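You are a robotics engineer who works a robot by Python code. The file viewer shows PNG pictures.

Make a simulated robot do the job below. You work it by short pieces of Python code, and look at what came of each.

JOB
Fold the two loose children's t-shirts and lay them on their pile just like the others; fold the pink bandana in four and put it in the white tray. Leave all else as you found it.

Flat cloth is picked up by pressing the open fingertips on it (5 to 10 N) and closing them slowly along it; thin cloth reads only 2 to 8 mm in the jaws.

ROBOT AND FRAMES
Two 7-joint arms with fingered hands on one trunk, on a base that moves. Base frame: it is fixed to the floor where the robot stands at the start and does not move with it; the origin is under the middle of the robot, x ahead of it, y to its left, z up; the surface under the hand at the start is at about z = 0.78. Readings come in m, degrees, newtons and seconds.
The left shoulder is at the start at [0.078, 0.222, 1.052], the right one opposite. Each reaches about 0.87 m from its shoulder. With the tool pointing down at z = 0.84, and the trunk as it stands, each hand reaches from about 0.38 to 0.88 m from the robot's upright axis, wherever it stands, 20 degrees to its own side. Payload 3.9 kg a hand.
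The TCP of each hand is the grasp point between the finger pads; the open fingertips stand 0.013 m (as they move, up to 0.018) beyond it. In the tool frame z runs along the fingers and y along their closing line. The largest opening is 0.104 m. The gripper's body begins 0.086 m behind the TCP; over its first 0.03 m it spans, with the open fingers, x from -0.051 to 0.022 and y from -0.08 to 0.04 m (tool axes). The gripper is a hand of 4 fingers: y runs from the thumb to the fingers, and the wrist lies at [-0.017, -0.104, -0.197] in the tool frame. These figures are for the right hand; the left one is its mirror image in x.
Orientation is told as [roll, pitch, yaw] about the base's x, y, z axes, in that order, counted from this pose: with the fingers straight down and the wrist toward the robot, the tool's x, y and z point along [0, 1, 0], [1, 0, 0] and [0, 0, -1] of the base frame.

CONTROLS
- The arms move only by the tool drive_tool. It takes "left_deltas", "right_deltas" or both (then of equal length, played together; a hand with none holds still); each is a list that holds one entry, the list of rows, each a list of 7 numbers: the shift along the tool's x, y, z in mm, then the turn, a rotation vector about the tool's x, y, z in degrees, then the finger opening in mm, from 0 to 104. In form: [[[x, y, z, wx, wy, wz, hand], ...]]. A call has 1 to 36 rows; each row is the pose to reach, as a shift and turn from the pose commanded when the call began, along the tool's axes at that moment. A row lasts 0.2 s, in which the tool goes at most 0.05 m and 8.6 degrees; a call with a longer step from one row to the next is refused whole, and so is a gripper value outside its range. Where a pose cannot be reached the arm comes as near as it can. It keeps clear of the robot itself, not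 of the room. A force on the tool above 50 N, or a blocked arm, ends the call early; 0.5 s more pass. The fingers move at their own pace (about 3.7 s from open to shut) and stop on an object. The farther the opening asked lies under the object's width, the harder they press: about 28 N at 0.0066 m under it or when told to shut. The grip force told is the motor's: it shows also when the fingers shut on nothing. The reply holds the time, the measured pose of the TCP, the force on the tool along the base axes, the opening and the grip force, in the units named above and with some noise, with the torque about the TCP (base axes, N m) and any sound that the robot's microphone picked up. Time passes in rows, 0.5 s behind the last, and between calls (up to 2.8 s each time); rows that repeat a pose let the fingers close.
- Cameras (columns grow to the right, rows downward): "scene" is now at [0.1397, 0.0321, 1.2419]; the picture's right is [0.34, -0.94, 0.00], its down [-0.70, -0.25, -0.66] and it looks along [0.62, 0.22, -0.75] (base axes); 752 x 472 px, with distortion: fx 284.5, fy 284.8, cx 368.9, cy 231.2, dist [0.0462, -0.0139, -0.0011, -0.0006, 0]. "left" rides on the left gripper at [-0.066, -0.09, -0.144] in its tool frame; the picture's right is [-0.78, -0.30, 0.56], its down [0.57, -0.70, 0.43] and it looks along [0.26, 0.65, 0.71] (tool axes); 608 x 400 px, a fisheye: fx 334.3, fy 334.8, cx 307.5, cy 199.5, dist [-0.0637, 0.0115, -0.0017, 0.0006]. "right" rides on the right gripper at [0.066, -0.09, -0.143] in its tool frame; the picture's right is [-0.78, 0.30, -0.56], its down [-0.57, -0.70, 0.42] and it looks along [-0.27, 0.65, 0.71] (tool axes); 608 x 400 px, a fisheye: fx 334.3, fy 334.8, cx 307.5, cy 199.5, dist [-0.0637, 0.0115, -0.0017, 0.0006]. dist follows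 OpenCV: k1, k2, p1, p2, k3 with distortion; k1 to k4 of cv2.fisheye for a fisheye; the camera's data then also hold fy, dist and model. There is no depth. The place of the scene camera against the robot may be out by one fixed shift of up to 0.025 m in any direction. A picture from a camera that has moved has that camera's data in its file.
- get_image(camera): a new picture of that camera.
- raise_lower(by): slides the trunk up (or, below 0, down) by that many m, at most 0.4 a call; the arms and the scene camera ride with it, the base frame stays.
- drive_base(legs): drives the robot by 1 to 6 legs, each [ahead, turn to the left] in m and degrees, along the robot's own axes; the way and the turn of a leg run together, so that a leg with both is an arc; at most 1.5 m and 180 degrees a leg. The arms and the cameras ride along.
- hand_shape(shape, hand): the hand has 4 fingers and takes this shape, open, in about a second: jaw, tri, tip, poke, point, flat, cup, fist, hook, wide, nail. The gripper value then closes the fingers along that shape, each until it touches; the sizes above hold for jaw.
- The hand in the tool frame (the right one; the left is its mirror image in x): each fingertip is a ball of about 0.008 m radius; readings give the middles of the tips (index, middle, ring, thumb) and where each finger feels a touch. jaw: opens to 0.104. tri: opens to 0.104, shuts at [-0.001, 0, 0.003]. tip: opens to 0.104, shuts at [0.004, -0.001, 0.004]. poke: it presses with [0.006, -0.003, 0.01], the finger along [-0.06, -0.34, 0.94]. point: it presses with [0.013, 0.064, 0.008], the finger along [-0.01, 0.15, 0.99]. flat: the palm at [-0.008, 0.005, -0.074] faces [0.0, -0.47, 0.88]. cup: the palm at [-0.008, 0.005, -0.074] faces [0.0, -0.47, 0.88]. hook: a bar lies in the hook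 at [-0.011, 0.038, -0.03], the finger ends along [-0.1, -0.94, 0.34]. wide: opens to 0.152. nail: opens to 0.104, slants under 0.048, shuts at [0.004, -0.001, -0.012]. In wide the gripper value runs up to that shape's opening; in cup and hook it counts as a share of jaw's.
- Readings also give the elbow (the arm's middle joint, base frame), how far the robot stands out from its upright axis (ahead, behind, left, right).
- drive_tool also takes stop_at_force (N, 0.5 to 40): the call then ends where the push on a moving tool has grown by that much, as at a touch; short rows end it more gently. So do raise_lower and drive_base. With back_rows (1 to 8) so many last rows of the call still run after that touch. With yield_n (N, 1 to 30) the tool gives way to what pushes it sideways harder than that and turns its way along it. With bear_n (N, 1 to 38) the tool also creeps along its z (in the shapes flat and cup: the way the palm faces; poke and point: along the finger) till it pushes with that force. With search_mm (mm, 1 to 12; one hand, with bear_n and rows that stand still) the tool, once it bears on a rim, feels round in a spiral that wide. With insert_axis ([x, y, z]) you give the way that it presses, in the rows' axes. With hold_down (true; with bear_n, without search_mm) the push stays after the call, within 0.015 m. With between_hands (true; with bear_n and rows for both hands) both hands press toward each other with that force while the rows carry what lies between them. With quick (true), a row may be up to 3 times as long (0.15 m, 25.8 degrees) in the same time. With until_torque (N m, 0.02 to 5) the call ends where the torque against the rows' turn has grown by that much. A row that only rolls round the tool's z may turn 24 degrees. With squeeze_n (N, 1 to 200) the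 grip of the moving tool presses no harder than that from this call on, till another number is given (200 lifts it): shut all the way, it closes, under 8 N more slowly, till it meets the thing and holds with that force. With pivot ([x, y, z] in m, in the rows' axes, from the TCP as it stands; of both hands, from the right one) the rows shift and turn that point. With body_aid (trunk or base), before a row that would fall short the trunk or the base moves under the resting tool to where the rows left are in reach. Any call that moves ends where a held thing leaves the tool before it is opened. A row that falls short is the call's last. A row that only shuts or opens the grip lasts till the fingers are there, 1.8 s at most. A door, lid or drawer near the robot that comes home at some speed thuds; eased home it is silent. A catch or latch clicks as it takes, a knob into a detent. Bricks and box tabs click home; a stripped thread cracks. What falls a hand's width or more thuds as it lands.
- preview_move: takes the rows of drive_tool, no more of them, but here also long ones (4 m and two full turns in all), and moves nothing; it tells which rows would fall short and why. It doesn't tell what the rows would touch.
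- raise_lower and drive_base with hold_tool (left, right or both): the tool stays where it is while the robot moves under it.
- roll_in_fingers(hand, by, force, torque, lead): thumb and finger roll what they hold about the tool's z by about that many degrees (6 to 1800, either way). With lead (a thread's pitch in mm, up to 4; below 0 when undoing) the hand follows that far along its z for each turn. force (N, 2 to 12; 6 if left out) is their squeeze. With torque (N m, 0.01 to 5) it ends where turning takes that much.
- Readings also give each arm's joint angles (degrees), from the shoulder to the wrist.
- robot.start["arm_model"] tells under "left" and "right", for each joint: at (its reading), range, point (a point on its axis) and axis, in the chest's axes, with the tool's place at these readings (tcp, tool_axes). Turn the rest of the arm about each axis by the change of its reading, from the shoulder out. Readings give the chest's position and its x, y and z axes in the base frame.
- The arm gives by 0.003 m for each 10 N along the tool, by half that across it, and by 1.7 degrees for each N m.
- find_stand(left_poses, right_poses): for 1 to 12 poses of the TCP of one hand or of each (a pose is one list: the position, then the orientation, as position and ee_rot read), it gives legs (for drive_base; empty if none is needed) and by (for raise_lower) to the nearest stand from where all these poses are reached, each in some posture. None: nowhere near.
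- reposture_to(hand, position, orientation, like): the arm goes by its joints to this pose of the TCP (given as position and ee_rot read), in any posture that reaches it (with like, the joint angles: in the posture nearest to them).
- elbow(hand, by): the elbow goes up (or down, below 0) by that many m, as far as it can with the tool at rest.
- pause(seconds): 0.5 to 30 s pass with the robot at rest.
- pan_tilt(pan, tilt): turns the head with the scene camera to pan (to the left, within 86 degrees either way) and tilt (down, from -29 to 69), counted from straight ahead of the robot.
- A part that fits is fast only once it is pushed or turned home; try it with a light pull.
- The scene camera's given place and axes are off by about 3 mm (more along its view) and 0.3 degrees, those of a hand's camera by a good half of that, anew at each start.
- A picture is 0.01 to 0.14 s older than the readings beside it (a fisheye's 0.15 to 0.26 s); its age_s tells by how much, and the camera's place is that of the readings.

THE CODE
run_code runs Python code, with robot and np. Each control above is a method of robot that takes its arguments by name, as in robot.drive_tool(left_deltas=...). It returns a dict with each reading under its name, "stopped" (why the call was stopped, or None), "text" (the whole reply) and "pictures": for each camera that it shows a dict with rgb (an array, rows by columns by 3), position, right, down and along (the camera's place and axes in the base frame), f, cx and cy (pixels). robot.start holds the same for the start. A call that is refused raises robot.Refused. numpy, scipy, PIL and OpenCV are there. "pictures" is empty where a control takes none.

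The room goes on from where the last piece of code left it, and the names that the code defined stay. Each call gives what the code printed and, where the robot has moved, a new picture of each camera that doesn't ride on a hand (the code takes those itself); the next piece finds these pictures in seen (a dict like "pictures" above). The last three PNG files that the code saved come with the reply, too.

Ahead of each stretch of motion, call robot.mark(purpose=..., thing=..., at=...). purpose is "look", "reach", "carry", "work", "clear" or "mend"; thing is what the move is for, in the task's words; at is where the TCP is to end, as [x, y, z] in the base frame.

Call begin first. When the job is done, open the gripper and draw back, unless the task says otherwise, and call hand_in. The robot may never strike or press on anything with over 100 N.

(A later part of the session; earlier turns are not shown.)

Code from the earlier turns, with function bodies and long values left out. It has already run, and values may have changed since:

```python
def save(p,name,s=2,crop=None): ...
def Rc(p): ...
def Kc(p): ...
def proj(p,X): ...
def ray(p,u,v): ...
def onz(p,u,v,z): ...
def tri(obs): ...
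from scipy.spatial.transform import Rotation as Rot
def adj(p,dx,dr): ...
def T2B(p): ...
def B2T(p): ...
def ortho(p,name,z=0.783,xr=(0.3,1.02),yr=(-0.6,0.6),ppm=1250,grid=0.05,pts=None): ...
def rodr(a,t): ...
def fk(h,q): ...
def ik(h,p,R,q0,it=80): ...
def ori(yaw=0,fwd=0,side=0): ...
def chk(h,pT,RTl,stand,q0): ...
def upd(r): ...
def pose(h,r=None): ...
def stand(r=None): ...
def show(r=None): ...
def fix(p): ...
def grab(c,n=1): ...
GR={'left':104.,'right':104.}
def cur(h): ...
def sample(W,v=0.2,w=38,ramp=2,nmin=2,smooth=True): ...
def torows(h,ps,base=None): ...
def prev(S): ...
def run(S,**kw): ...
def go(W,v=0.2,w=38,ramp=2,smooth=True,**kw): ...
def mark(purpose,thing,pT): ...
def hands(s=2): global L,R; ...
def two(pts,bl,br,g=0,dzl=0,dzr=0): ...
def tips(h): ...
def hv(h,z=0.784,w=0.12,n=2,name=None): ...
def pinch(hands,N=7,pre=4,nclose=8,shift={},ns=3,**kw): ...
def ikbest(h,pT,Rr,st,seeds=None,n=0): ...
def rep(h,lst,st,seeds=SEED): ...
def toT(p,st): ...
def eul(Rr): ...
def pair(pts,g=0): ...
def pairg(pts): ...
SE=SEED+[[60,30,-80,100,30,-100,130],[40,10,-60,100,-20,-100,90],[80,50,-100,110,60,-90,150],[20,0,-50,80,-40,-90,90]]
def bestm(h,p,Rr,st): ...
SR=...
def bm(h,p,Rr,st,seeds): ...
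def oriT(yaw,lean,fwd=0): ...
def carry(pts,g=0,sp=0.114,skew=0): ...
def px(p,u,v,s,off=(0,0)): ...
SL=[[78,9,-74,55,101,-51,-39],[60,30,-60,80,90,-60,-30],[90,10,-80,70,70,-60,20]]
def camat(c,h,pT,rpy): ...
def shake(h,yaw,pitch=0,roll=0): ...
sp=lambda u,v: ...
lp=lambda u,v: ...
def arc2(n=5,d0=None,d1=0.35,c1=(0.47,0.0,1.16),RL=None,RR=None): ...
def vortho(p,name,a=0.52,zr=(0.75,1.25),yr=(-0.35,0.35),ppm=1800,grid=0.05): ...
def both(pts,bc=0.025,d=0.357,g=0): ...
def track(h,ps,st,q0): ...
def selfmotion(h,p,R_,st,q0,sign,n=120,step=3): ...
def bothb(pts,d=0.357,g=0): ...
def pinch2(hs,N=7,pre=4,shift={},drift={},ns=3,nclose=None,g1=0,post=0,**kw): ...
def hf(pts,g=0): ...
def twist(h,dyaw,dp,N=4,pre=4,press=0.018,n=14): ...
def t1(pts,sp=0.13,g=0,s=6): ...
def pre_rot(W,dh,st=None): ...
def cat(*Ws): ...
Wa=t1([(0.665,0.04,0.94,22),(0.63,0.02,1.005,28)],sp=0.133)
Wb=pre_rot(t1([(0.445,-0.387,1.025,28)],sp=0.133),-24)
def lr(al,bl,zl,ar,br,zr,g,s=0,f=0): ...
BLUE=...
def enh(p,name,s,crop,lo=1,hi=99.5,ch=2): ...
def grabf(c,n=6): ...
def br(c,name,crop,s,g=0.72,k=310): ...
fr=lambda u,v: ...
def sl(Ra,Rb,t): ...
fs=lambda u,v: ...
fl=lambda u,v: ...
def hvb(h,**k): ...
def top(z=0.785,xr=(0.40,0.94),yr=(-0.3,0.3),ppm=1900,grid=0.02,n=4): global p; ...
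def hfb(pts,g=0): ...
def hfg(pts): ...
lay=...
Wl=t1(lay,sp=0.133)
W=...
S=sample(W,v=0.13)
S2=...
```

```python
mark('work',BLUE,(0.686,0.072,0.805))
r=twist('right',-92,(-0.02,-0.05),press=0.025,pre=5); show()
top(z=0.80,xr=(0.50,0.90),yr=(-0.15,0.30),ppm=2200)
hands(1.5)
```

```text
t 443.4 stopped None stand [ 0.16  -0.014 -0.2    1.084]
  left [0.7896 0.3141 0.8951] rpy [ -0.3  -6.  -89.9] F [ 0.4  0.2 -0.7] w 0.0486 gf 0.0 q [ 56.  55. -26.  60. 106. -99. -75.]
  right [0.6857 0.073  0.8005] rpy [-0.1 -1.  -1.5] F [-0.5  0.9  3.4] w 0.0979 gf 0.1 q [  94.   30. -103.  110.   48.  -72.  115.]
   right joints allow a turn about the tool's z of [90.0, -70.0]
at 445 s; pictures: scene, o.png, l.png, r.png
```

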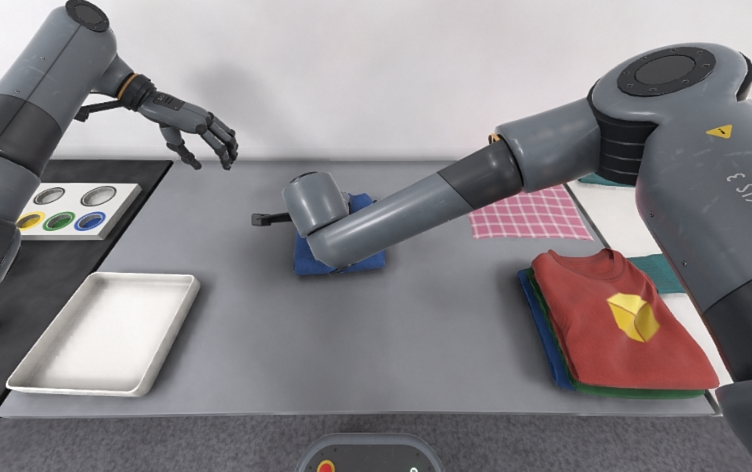

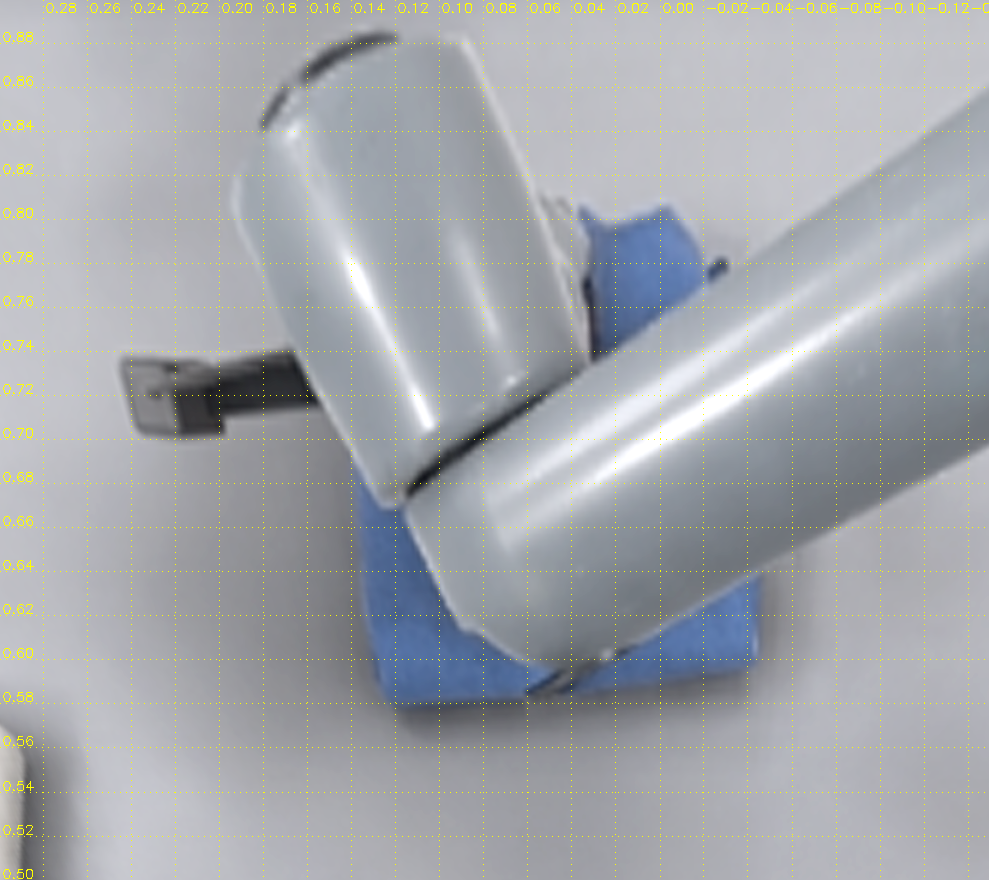

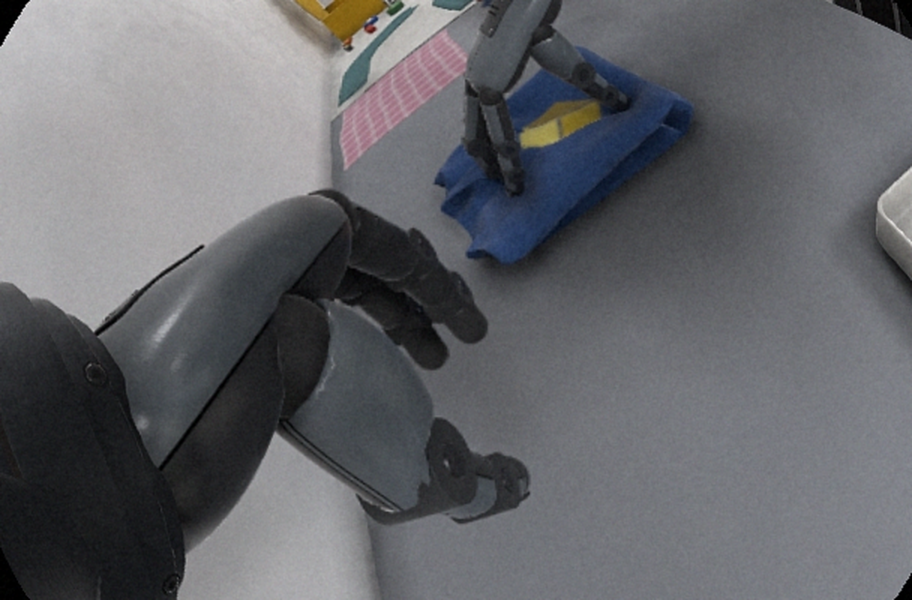

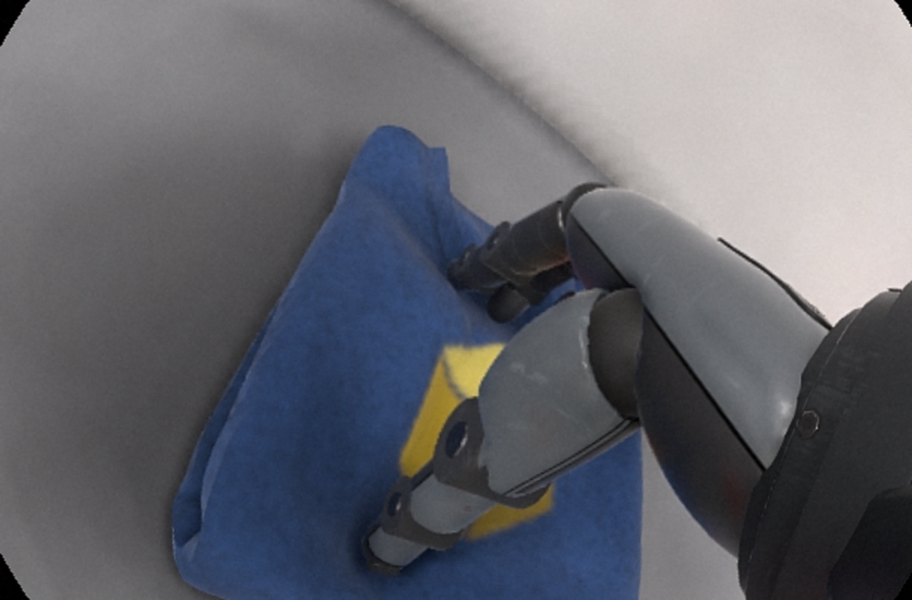

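```python
cl=grab('left',3); cr=grab('right',3)
ortho(cl,'lo.png',z=0.795,xr=(0.55,0.85),yr=(-0.10,0.22),ppm=2800,grid=0.02)
ortho(cr,'ro.png',z=0.795,xr=(0.55,0.85),yr=(-0.10,0.22),ppm=2800,grid=0.02)
```

```text
at 445 s; pictures: lo.png, ro.png
```

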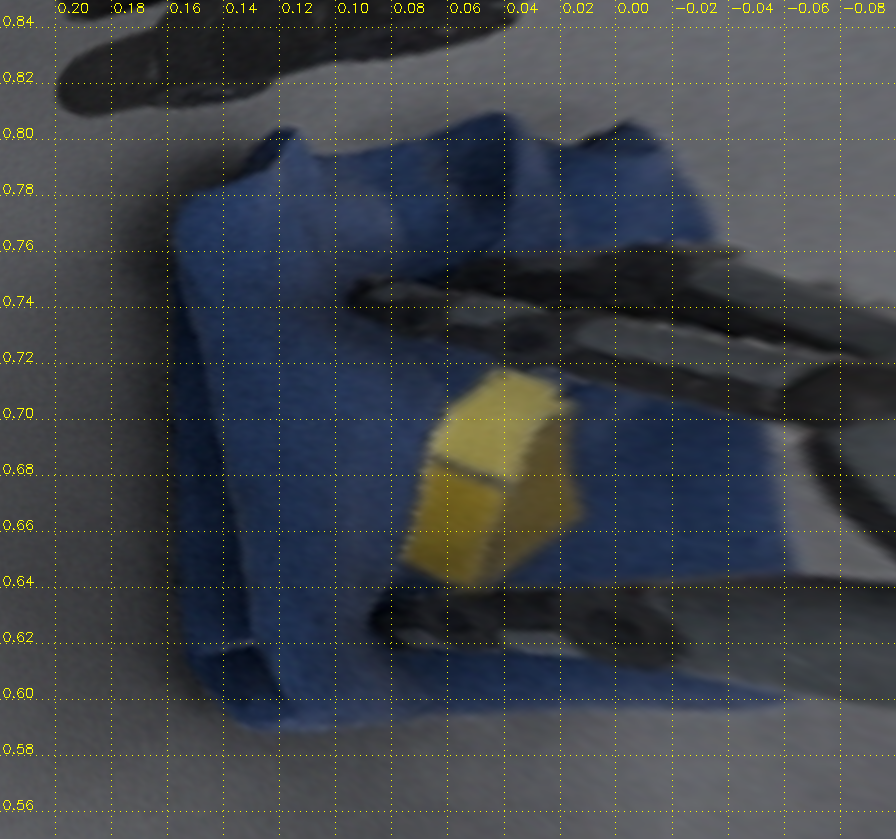

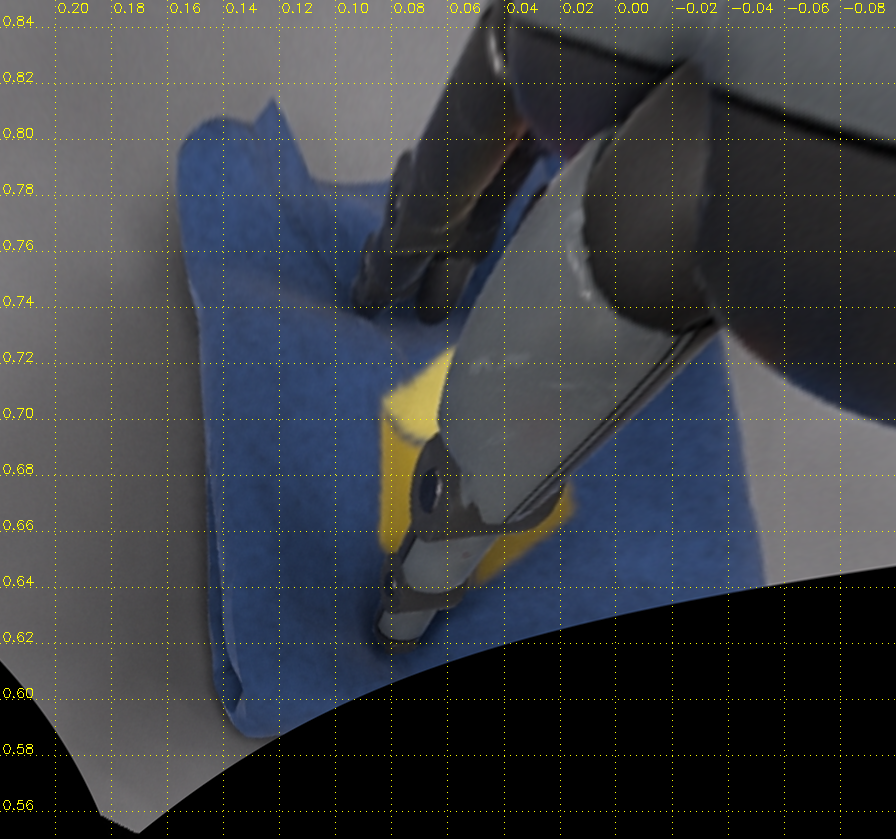

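```python
def pairT(ac,bc,z,dyaw,sp=0.136,f=0,s=6,g=50):
    Rz=Rot.from_euler('z',dyaw,degrees=True).as_matrix(); c=np.array([ac,bc,z])
    return {'left':[(c+Rz@np.array([0,sp/2,-0.003]),Rz@ori(-90,f,-s),g)],'right':[(c+Rz@np.array([0.001,-sp/2,0.003]),Rz@ori(90,f,s),g)]}
E=pairT(0.756,0.064,0.838,4.5)
W={'left':[((0.788,0.305,0.895),ori(-90,0,-6),50),((0.77,0.22,0.885),ori(-88,0,-6),50),((0.753,0.14,0.86),E['left'][0][1],50),E['left'][0]],
   'right':[((0.686,0.072,0.845),ori(0,0,0),100),((0.72,0.03,0.872),ori(45,0,3),74),((0.758,-0.002,0.865),ori(88,0,6),54),E['right'][0]]}
S=sample(W,v=[0.1,0.15,0.15,0.08],w=40); r=prev(S)
if 'every row' in r['text']:
    mark('reach',BLUE,(0.756,0.064,0.838))
    r=run(S); show()
    hv('left',z=0.797); hv('right',z=0.797)
    top(z=0.80,xr=(0.50,0.90),yr=(-0.15,0.30),ppm=2200)
```

```text
17 rows; every row is in reach
left fingertips at the last pose, as now bent (base frame): [[0.678, 0.321, 0.834], [0.698, 0.329, 0.834], [0.717, 0.337, 0.839], [0.663, 0.385, 0.829]]
right fingertips at the last pose, as now bent (base frame): [[0.695, 0.278, 0.842], [0.716, 0.286, 0.841], [0.739, 0.295, 0.845], [0.749, 0.174, 0.832]]
t 448.4 stopped None stand [ 0.16  -0.014 -0.2    1.083]
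  left [0.7512 0.1317 0.8351] rpy [ -0.1  -6.1 -85.6] F [ 0.3  0.2 -0.6] w 0.0486 gf 0.0 q [ 45.  52. -34.  93. 100. -75. -50.]
  right [ 0.763  -0.0049  0.8396] rpy [ 0.6 -5.8 93.9] F [-0.4  0.7  0. ] w 0.049 gf 0.2 q [ 81.  44. -77.  80. 126. -55. -55.]
   left joints allow a turn about the tool's z of [130.0, -200.0]
   right joints allow a turn about the tool's z of [30.0, -50.0]
at 448 s; pictures: scene, lo.png, ro.png, o.png
```

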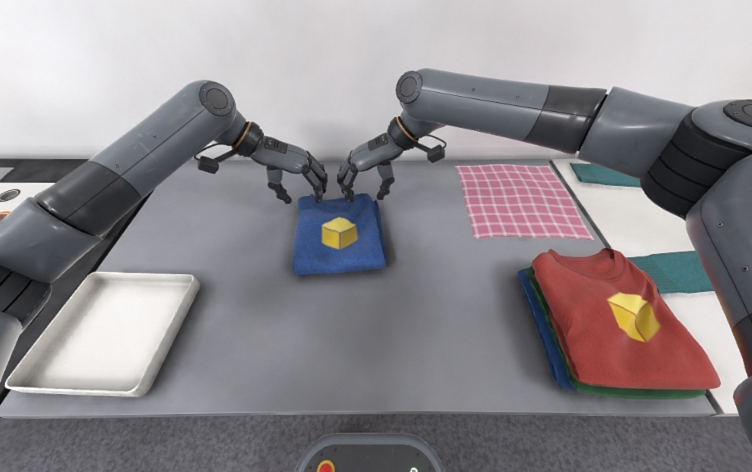

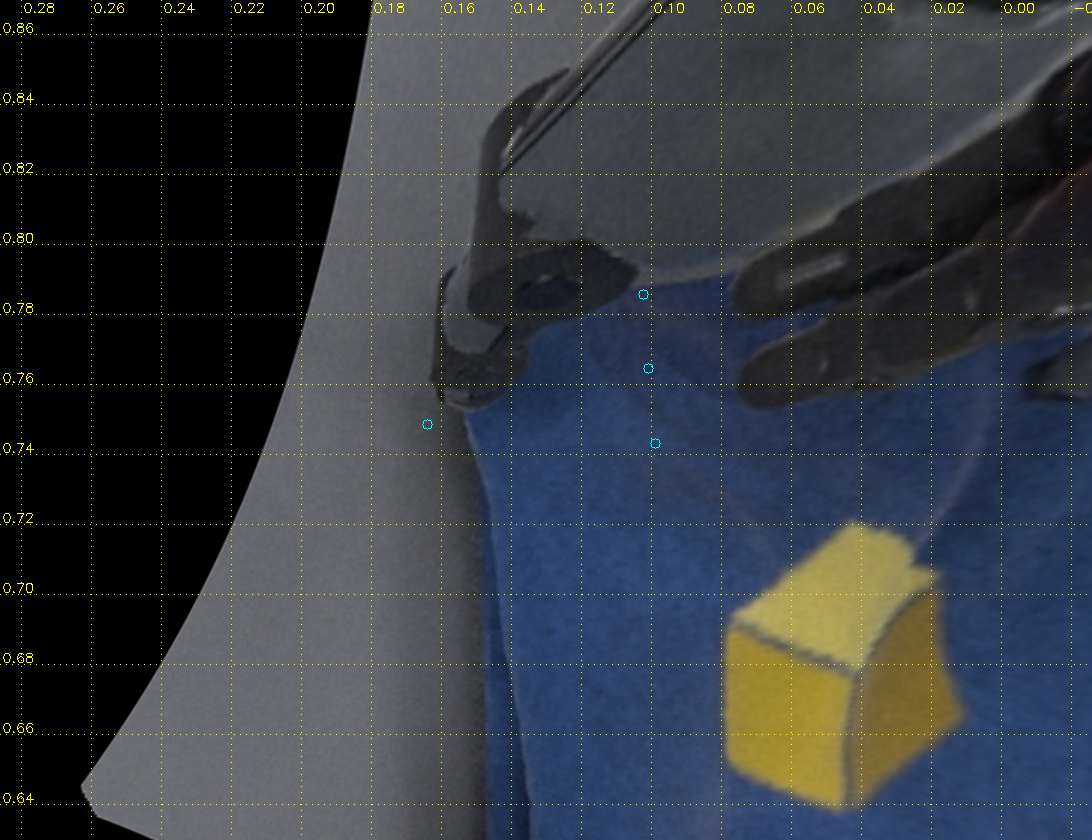

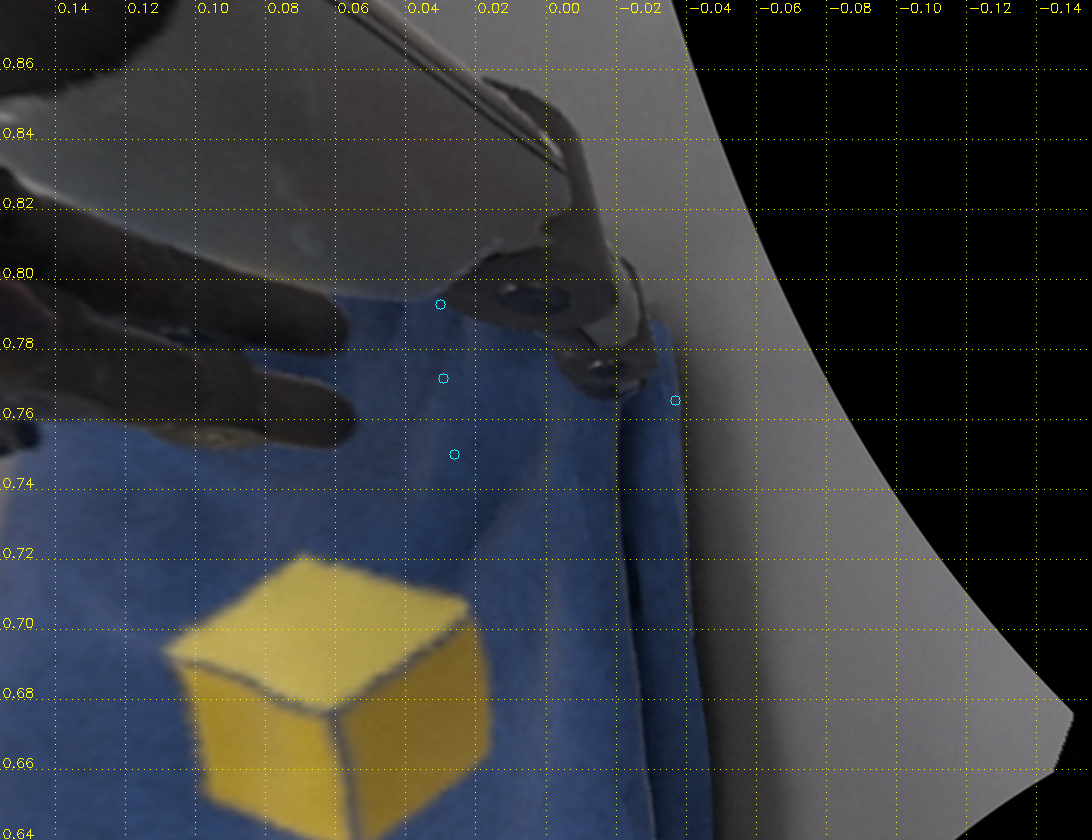

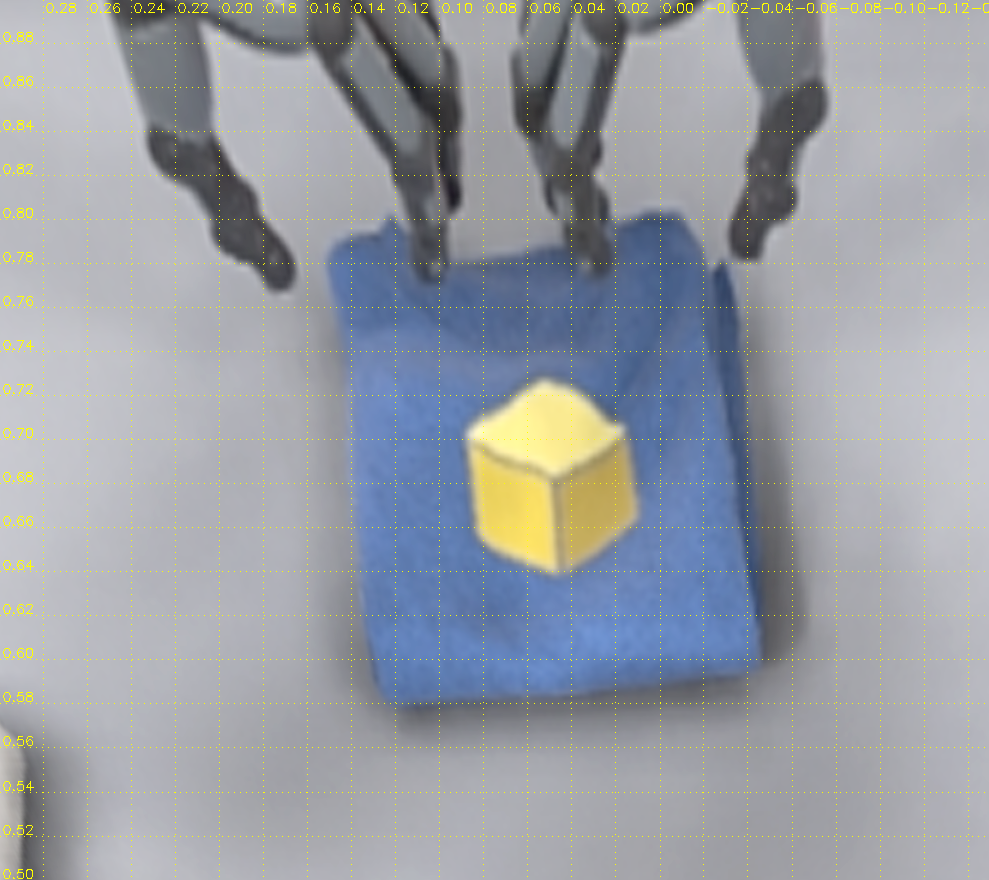

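```python
GR['right']=56.
u=Rot.from_euler('z',4.5,degrees=True).apply([0,1,0])
r=pinch2(['left','right'],N=8,shift={'left':np.array((0,0.001,-0.036)),'right':np.array((0.0,-0.010,-0.035))},drift={'left':-0.02*u,'right':0.022*u},pre=7,post=1,ns=4)
show(); hands(1.5)
```

```text
t 452.6 stopped None stand [ 0.158 -0.014 -0.2    1.083]
  left [0.7534 0.112  0.7957] rpy [  0.3  -6.4 -85.6] F [-0.9  2.6  8.3] w 0.0109 gf 28.4 q [ 44.  48. -36.  90.  96. -71. -51.]
  right [0.7601 0.0076 0.8019] rpy [ 0.3 -6.  93.7] F [-0.8 -1.9  8.8] w 0.0138 gf 27.7 q [ 77.  40. -77.  78. 122. -52. -56.]
   left joints allow a turn about the tool's z of [130.0, -200.0]
   right joints allow a turn about the tool's z of [30.0, -50.0]
at 453 s; pictures: scene, l.png, r.png
```

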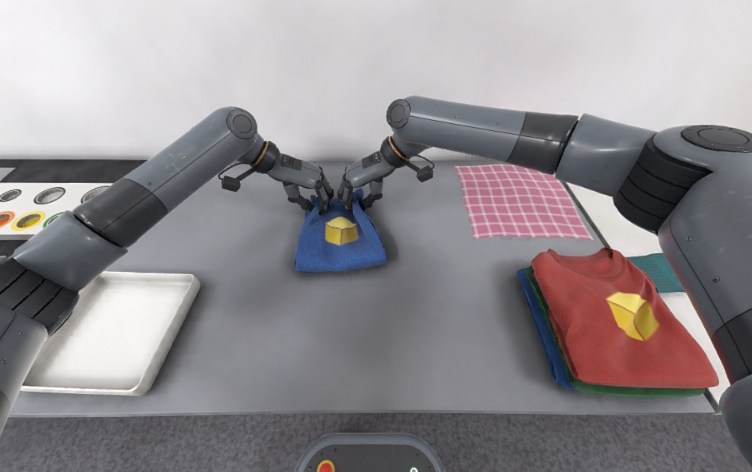

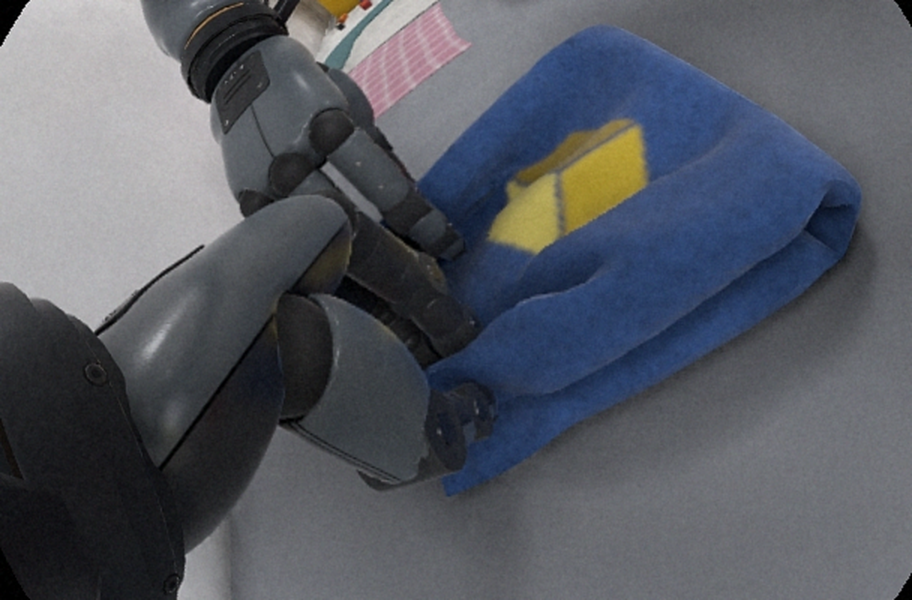

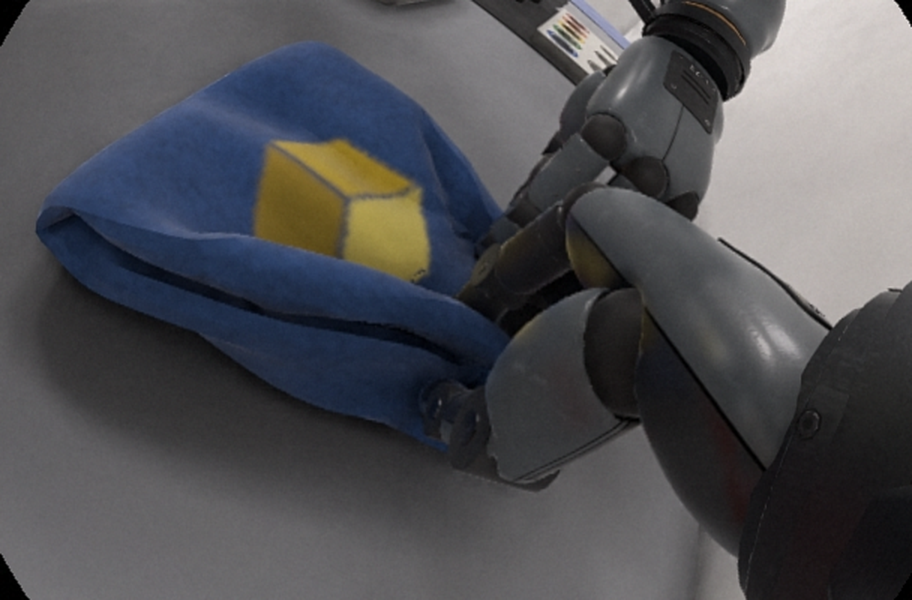

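```python
W=cat(pairT(0.753,0.060,0.825,3.5,sp=0.106,f=3,g=0),pairT(0.738,0.058,0.868,2.5,sp=0.108,f=10,g=0))
S=sample(W,v=0.08); r=prev(S)
if 'every row' in r['text']:
    mark('carry',BLUE,(0.738,0.058,0.868))
    r=run(S); show(); hands(1.5)
```

```text
6 rows; every row is in reach
left fingertips at the last pose, as now bent (base frame): [[0.664, 0.316, 0.856], [0.682, 0.323, 0.86], [0.697, 0.333, 0.865], [0.664, 0.334, 0.86]]
right fingertips at the last pose, as now bent (base frame): [[0.693, 0.245, 0.862], [0.71, 0.251, 0.865], [0.729, 0.252, 0.87], [0.705, 0.227, 0.865]]
t 454.2 stopped None stand [ 0.16  -0.014 -0.2    1.087]
  left [0.7359 0.1118 0.8593] rpy [  9.7  -5.6 -87.4] F [-0.   0.3 -0.9] w 0.0083 gf 28.0 q [ 40.  55. -32. 107.  92. -68. -46.]
  right [0.742  0.0041 0.8649] rpy [-9.7 -6.  92.7] F [-0.2 -0.5 -0.7] w 0.0109 gf 27.7 q [ 83.  53. -80. 100. 113. -40. -43.]
   left joints allow a turn about the tool's z of [150.0, -140.0]
   right joints allow a turn about the tool's z of [10.0, -150.0]
at 455 s; pictures: scene, l.png, r.png
```

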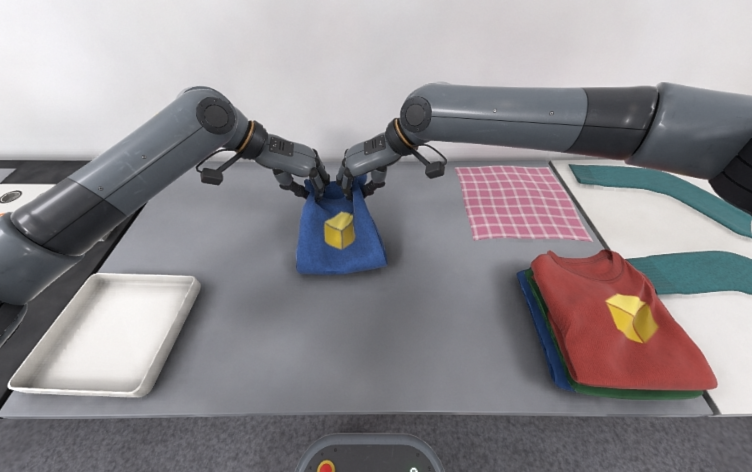

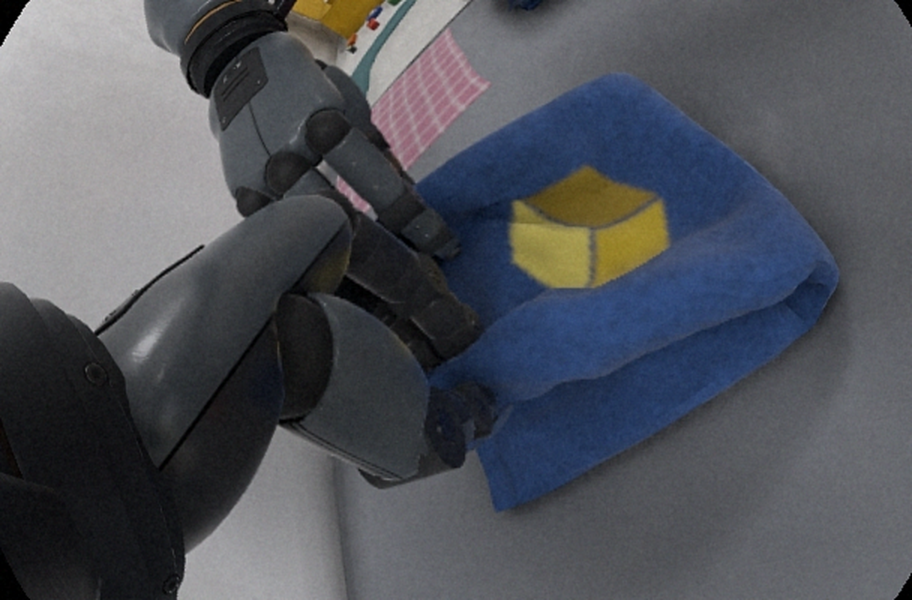

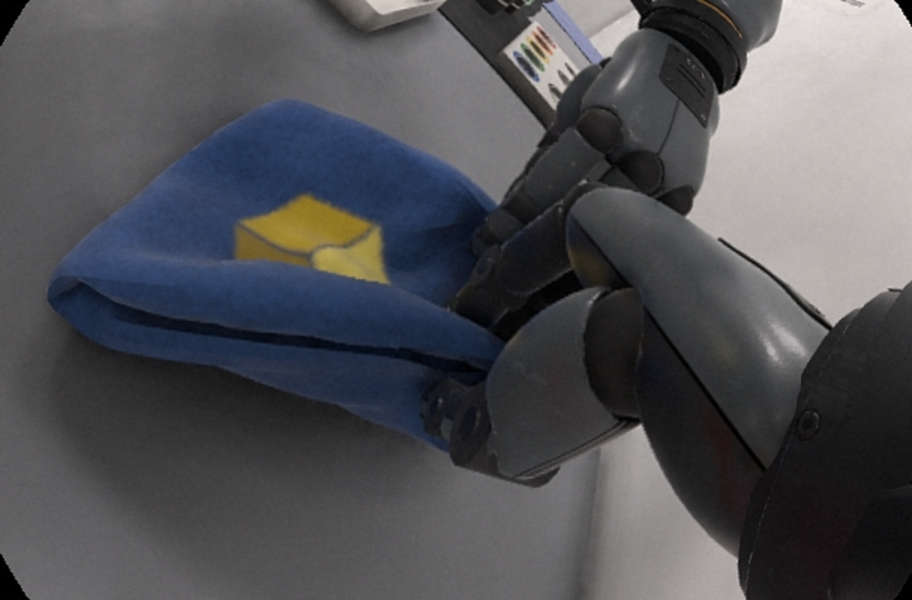

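```python
cl=grab('left',3)
ortho(cl,'lo.png',z=0.786,xr=(0.55,0.85),yr=(-0.05,0.22),ppm=3000,grid=0.02,pts=tips('left'))
p=grab('scene',4); save(p,'s.png',6,(260,140,420,290))
```

```text
at 459 s; pictures: lo.png, s.png
```

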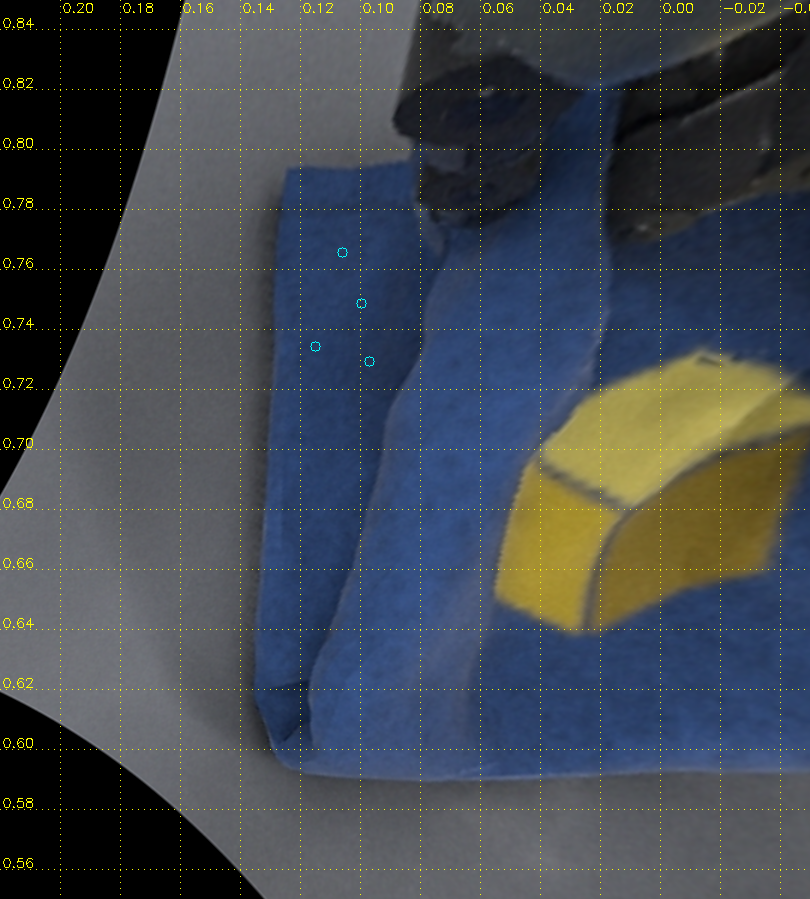

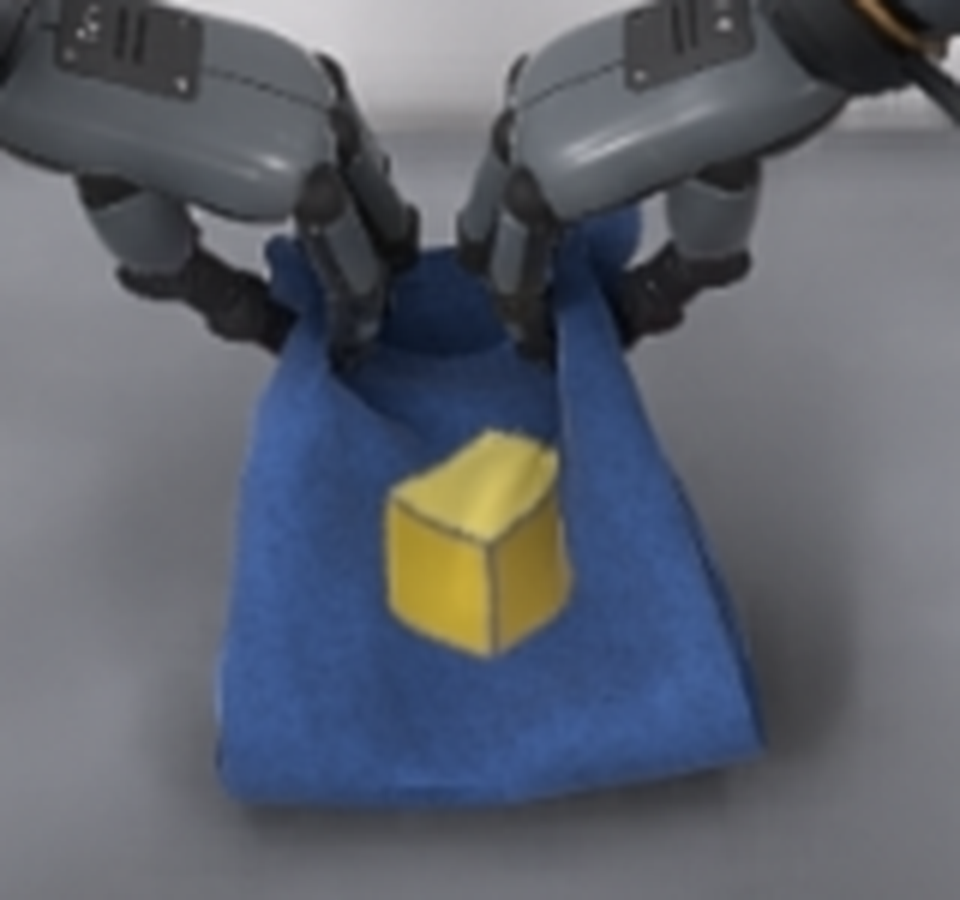

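```python
Rl=lambda yaw,f,s: ori(yaw,f,s)
W={'left':[((0.749,0.104,0.822),ori(-89,3,-8),0),((0.755,0.100,0.806),ori(-89,0,-10),0),((0.755,0.120,0.805),ori(-89,0,-10),50)],
   'right':[((0.753,0.004,0.826),ori(92,3,6),0),((0.760,0.004,0.808),ori(92,0,6),0),((0.760,0.004,0.808),ori(92,0,6),0)]}
S=sample(W,v=0.08); r=prev(S)
if 'every row' in r['text']:
    mark('mend',BLUE,(0.755,0.120,0.805))
    r=run(S); show(); hands(1.5); hv('left',z=0.788)
```

```text
14 rows; every row is in reach
left fingertips at the last pose, as now bent (base frame): [[0.679, 0.328, 0.804], [0.697, 0.335, 0.804], [0.713, 0.348, 0.806], [0.679, 0.347, 0.806]]
right fingertips at the last pose, as now bent (base frame): [[0.709, 0.25, 0.806], [0.727, 0.256, 0.805], [0.747, 0.256, 0.808], [0.723, 0.233, 0.809]]
t 465.5 stopped None stand [ 0.16  -0.014 -0.2    1.087]
  left [0.7549 0.1202 0.8049] rpy [  0.   -9.8 -88.7] F [ 0.2  0.5 -0.5] w 0.0486 gf 0.0 q [ 43.  47. -33.  87. 100. -74. -57.]
  right [0.7597 0.0037 0.8085] rpy [-0.2 -5.9 92.3] F [-0.3 -0.3  1. ] w 0.0109 gf 27.8 q [ 77.  42. -76.  81. 120. -51. -52.]
   left joints allow a turn about the tool's z of [130.0, -200.0]
   right joints allow a turn about the tool's z of [20.0, -50.0]
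at 466 s; pictures: scene, l.png, r.png, lo.png
```

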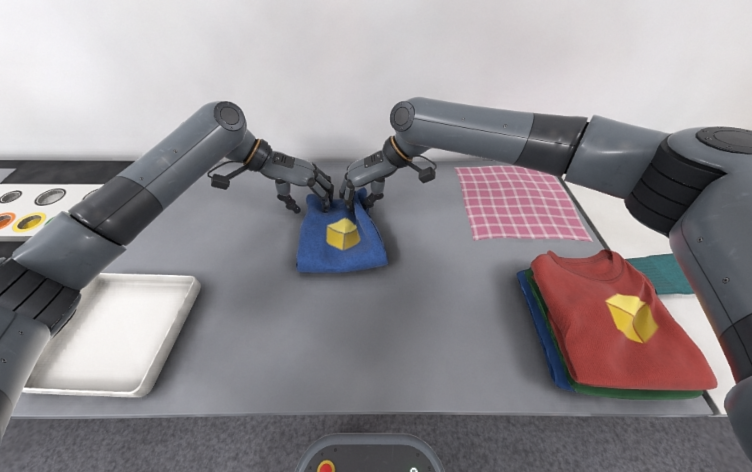

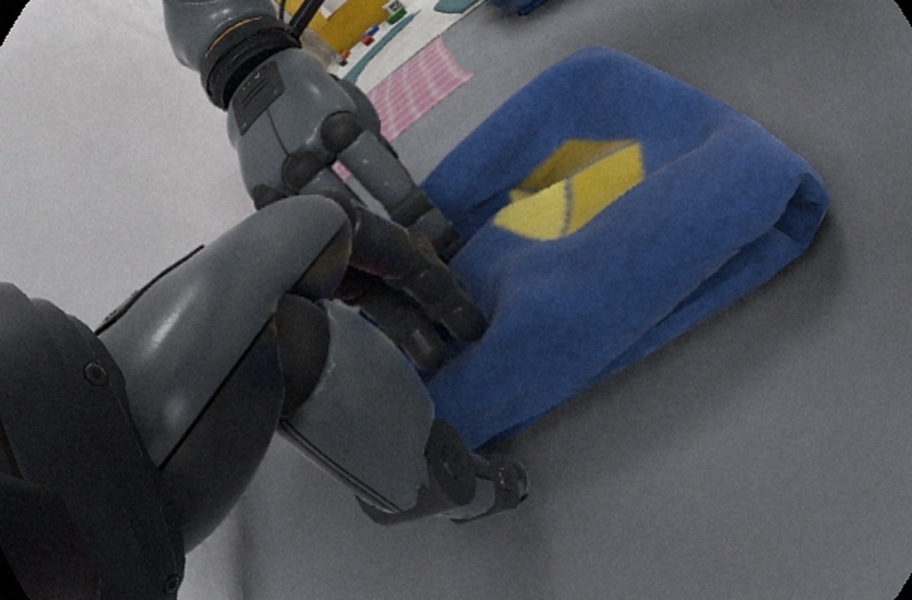

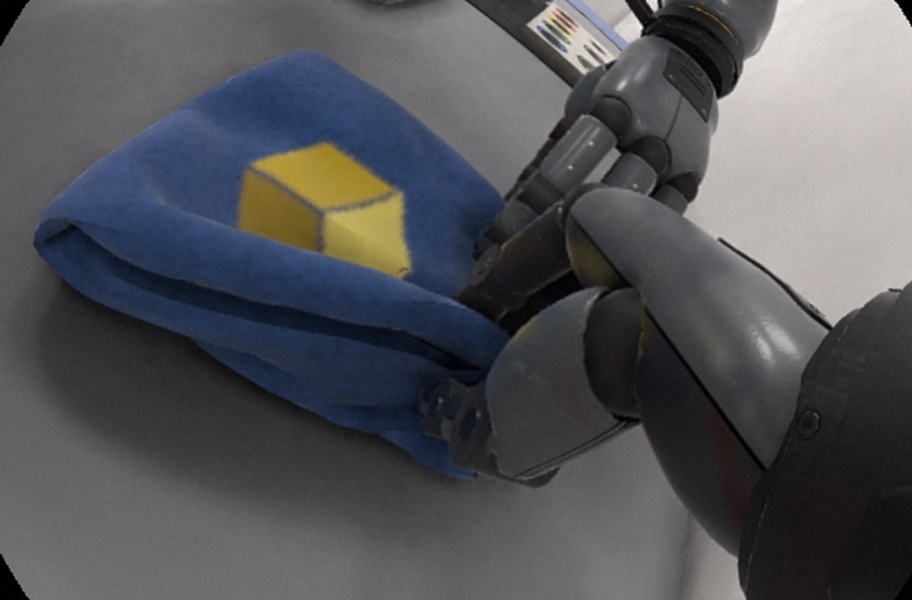

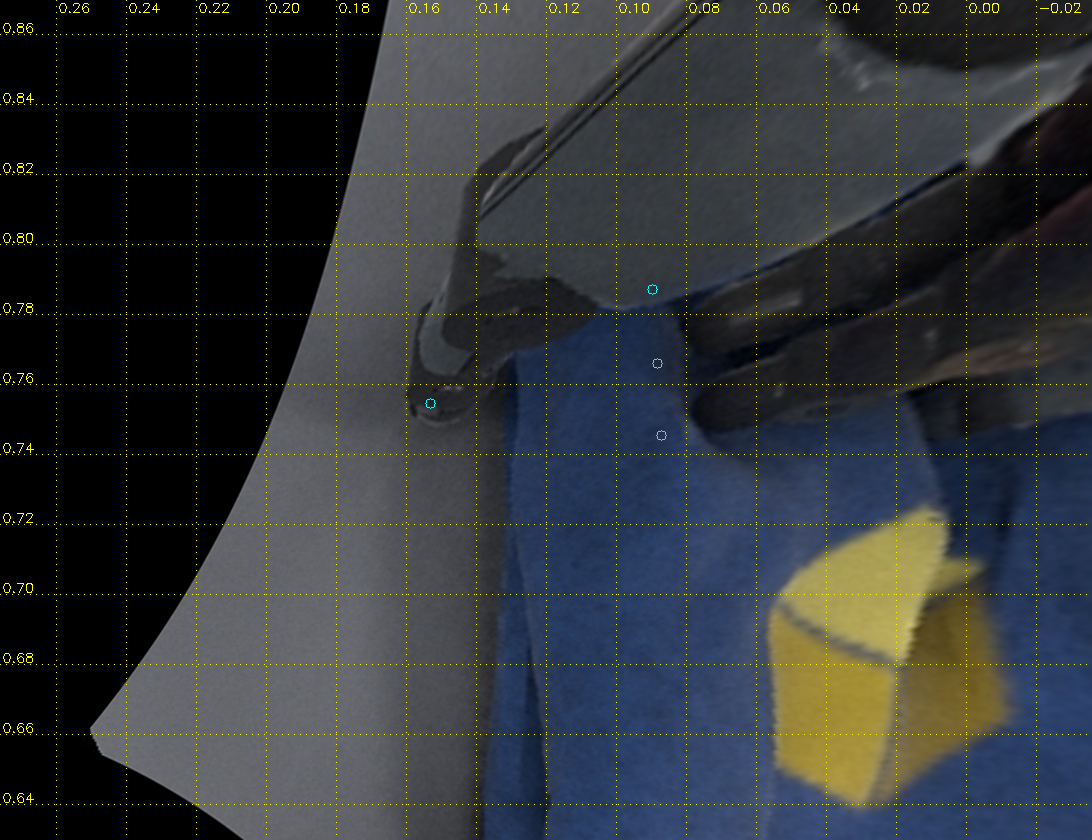

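```python
p0,R_=pose('left'); R1_=ori(-89,0,-12.5)
ps=[]
for i in range(3):
    t=min(1,(i+1)/2); ps.append((p0+np.array([0.0,-0.004,-0.006])*t,sl(R_,R1_,t),50))
for i in range(10):
    t=(i+1)/10; ps.append((p0+np.array([0.0,-0.004-0.019*t,-0.006]),R1_,50*(1-t)))
ps+= [ps[-1]]
r=upd(robot.drive_tool(left_deltas=[torows('left',ps)],bear_n=9)); GR['left']=0.
show(); hands(1.5)
```

```text
t 468.8 stopped None stand [ 0.159 -0.014 -0.2    1.087]
  left [0.7553 0.0958 0.7941] rpy [ -0.2 -13.2 -89.1] F [-0.4  3.9  8.6] w 0.0096 gf 28.3 q [ 42.  43. -33.  85. 100. -73. -59.]
  right [0.7594 0.0037 0.8092] rpy [-0.3 -6.  92.3] F [ 0.  -1.3  0.5] w 0.0109 gf 28.1 q [ 76.  42. -76.  81. 120. -51. -53.]
   left_touch [None, [0.0099, 0.0515, -0.0303], None, None]
   right_touch [None, [-0.0125, 0.052, -0.0264], None, None]
   left joints allow a turn about the tool's z of [130.0, -200.0]
at 469 s; pictures: scene, l.png, r.png
```

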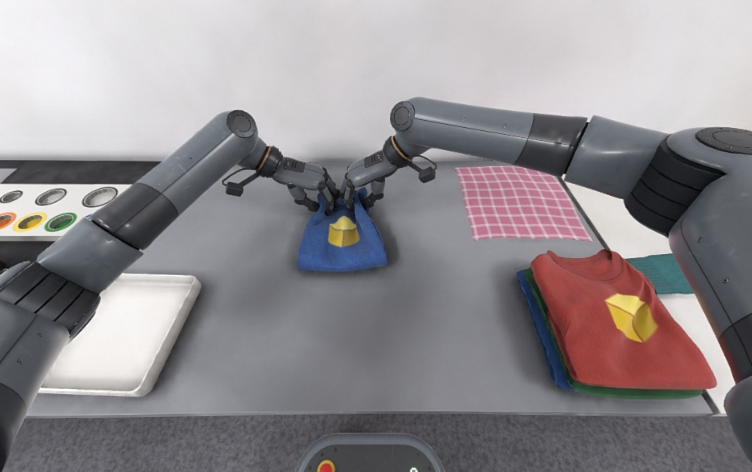

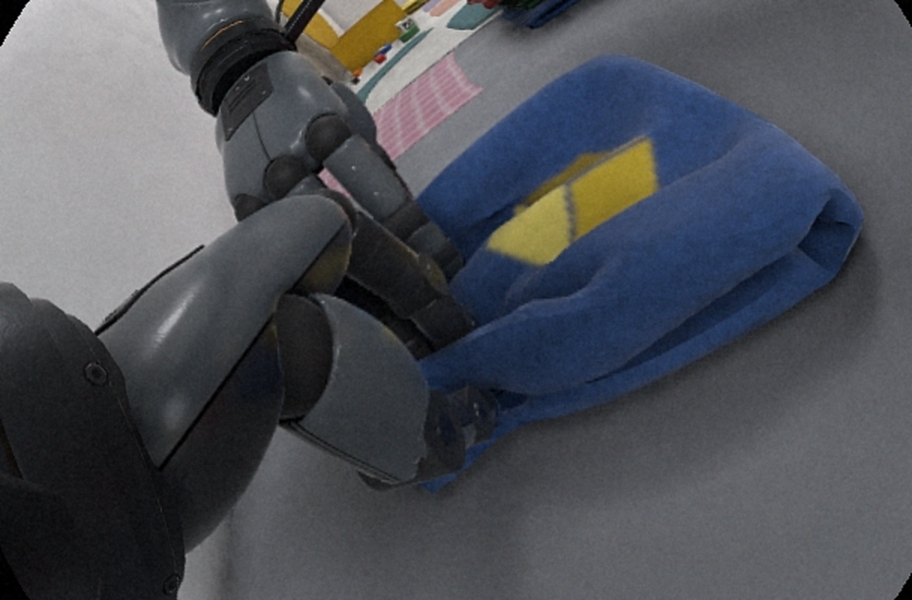

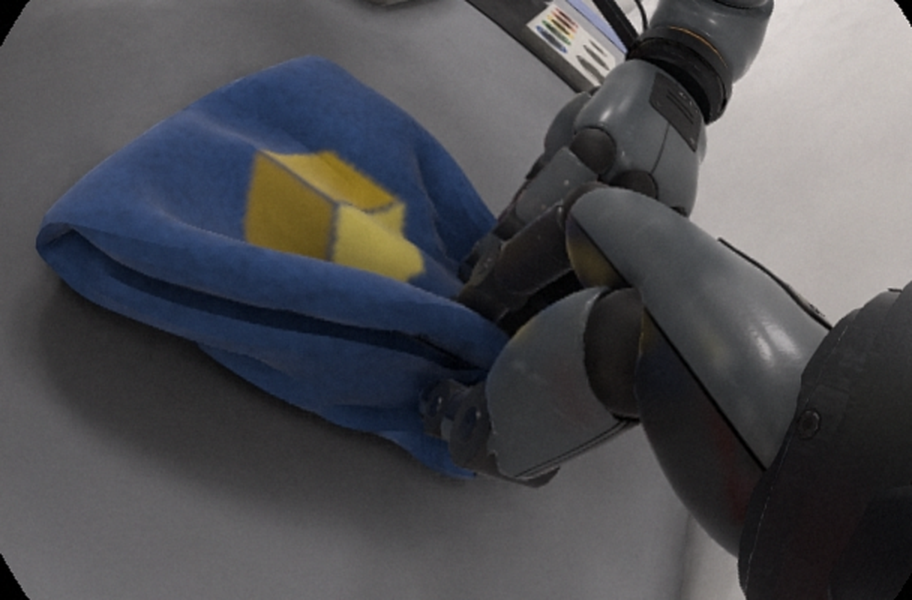

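```python
W={'left':[((0.753,0.103,0.822),ori(-89,3,-9),0),((0.742,0.107,0.855),ori(-89,8,-7),0)],
   'right':[((0.756,0.003,0.830),ori(92,3,6),0),((0.745,0.002,0.861),ori(91,8,6),0)]}
S=sample(W,v=0.07); r=prev(S)
if 'every row' in r['text']:
    mark('carry',BLUE,(0.743,0.055,0.858))
    r=run(S); show(); hands(1.5)
```

```text
6 rows; every row is in reach
left fingertips at the last pose, as now bent (base frame): [[0.671, 0.313, 0.847], [0.688, 0.319, 0.85], [0.704, 0.329, 0.855], [0.671, 0.331, 0.849]]
right fingertips at the last pose, as now bent (base frame): [[0.697, 0.245, 0.857], [0.715, 0.25, 0.858], [0.735, 0.249, 0.864], [0.708, 0.227, 0.86]]
t 470.5 stopped None stand [ 0.16  -0.014 -0.2    1.084]
  left [0.7414 0.1048 0.8505] rpy [  7.7  -6.7 -89.4] F [-0.2 -0.  -0.7] w 0.0051 gf 27.6 q [ 42.  52. -31. 102.  94. -71. -49.]
  right [0.7456 0.0029 0.8603] rpy [-8.1 -5.7 90.9] F [ 0.1  0.3 -0.3] w 0.0109 gf 28.1 q [ 84.  52. -81.  98. 114. -41. -42.]
   left joints allow a turn about the tool's z of [140.0, -140.0]
   right joints allow a turn about the tool's z of [10.0, -150.0]
at 471 s; pictures: scene, l.png, r.png
```

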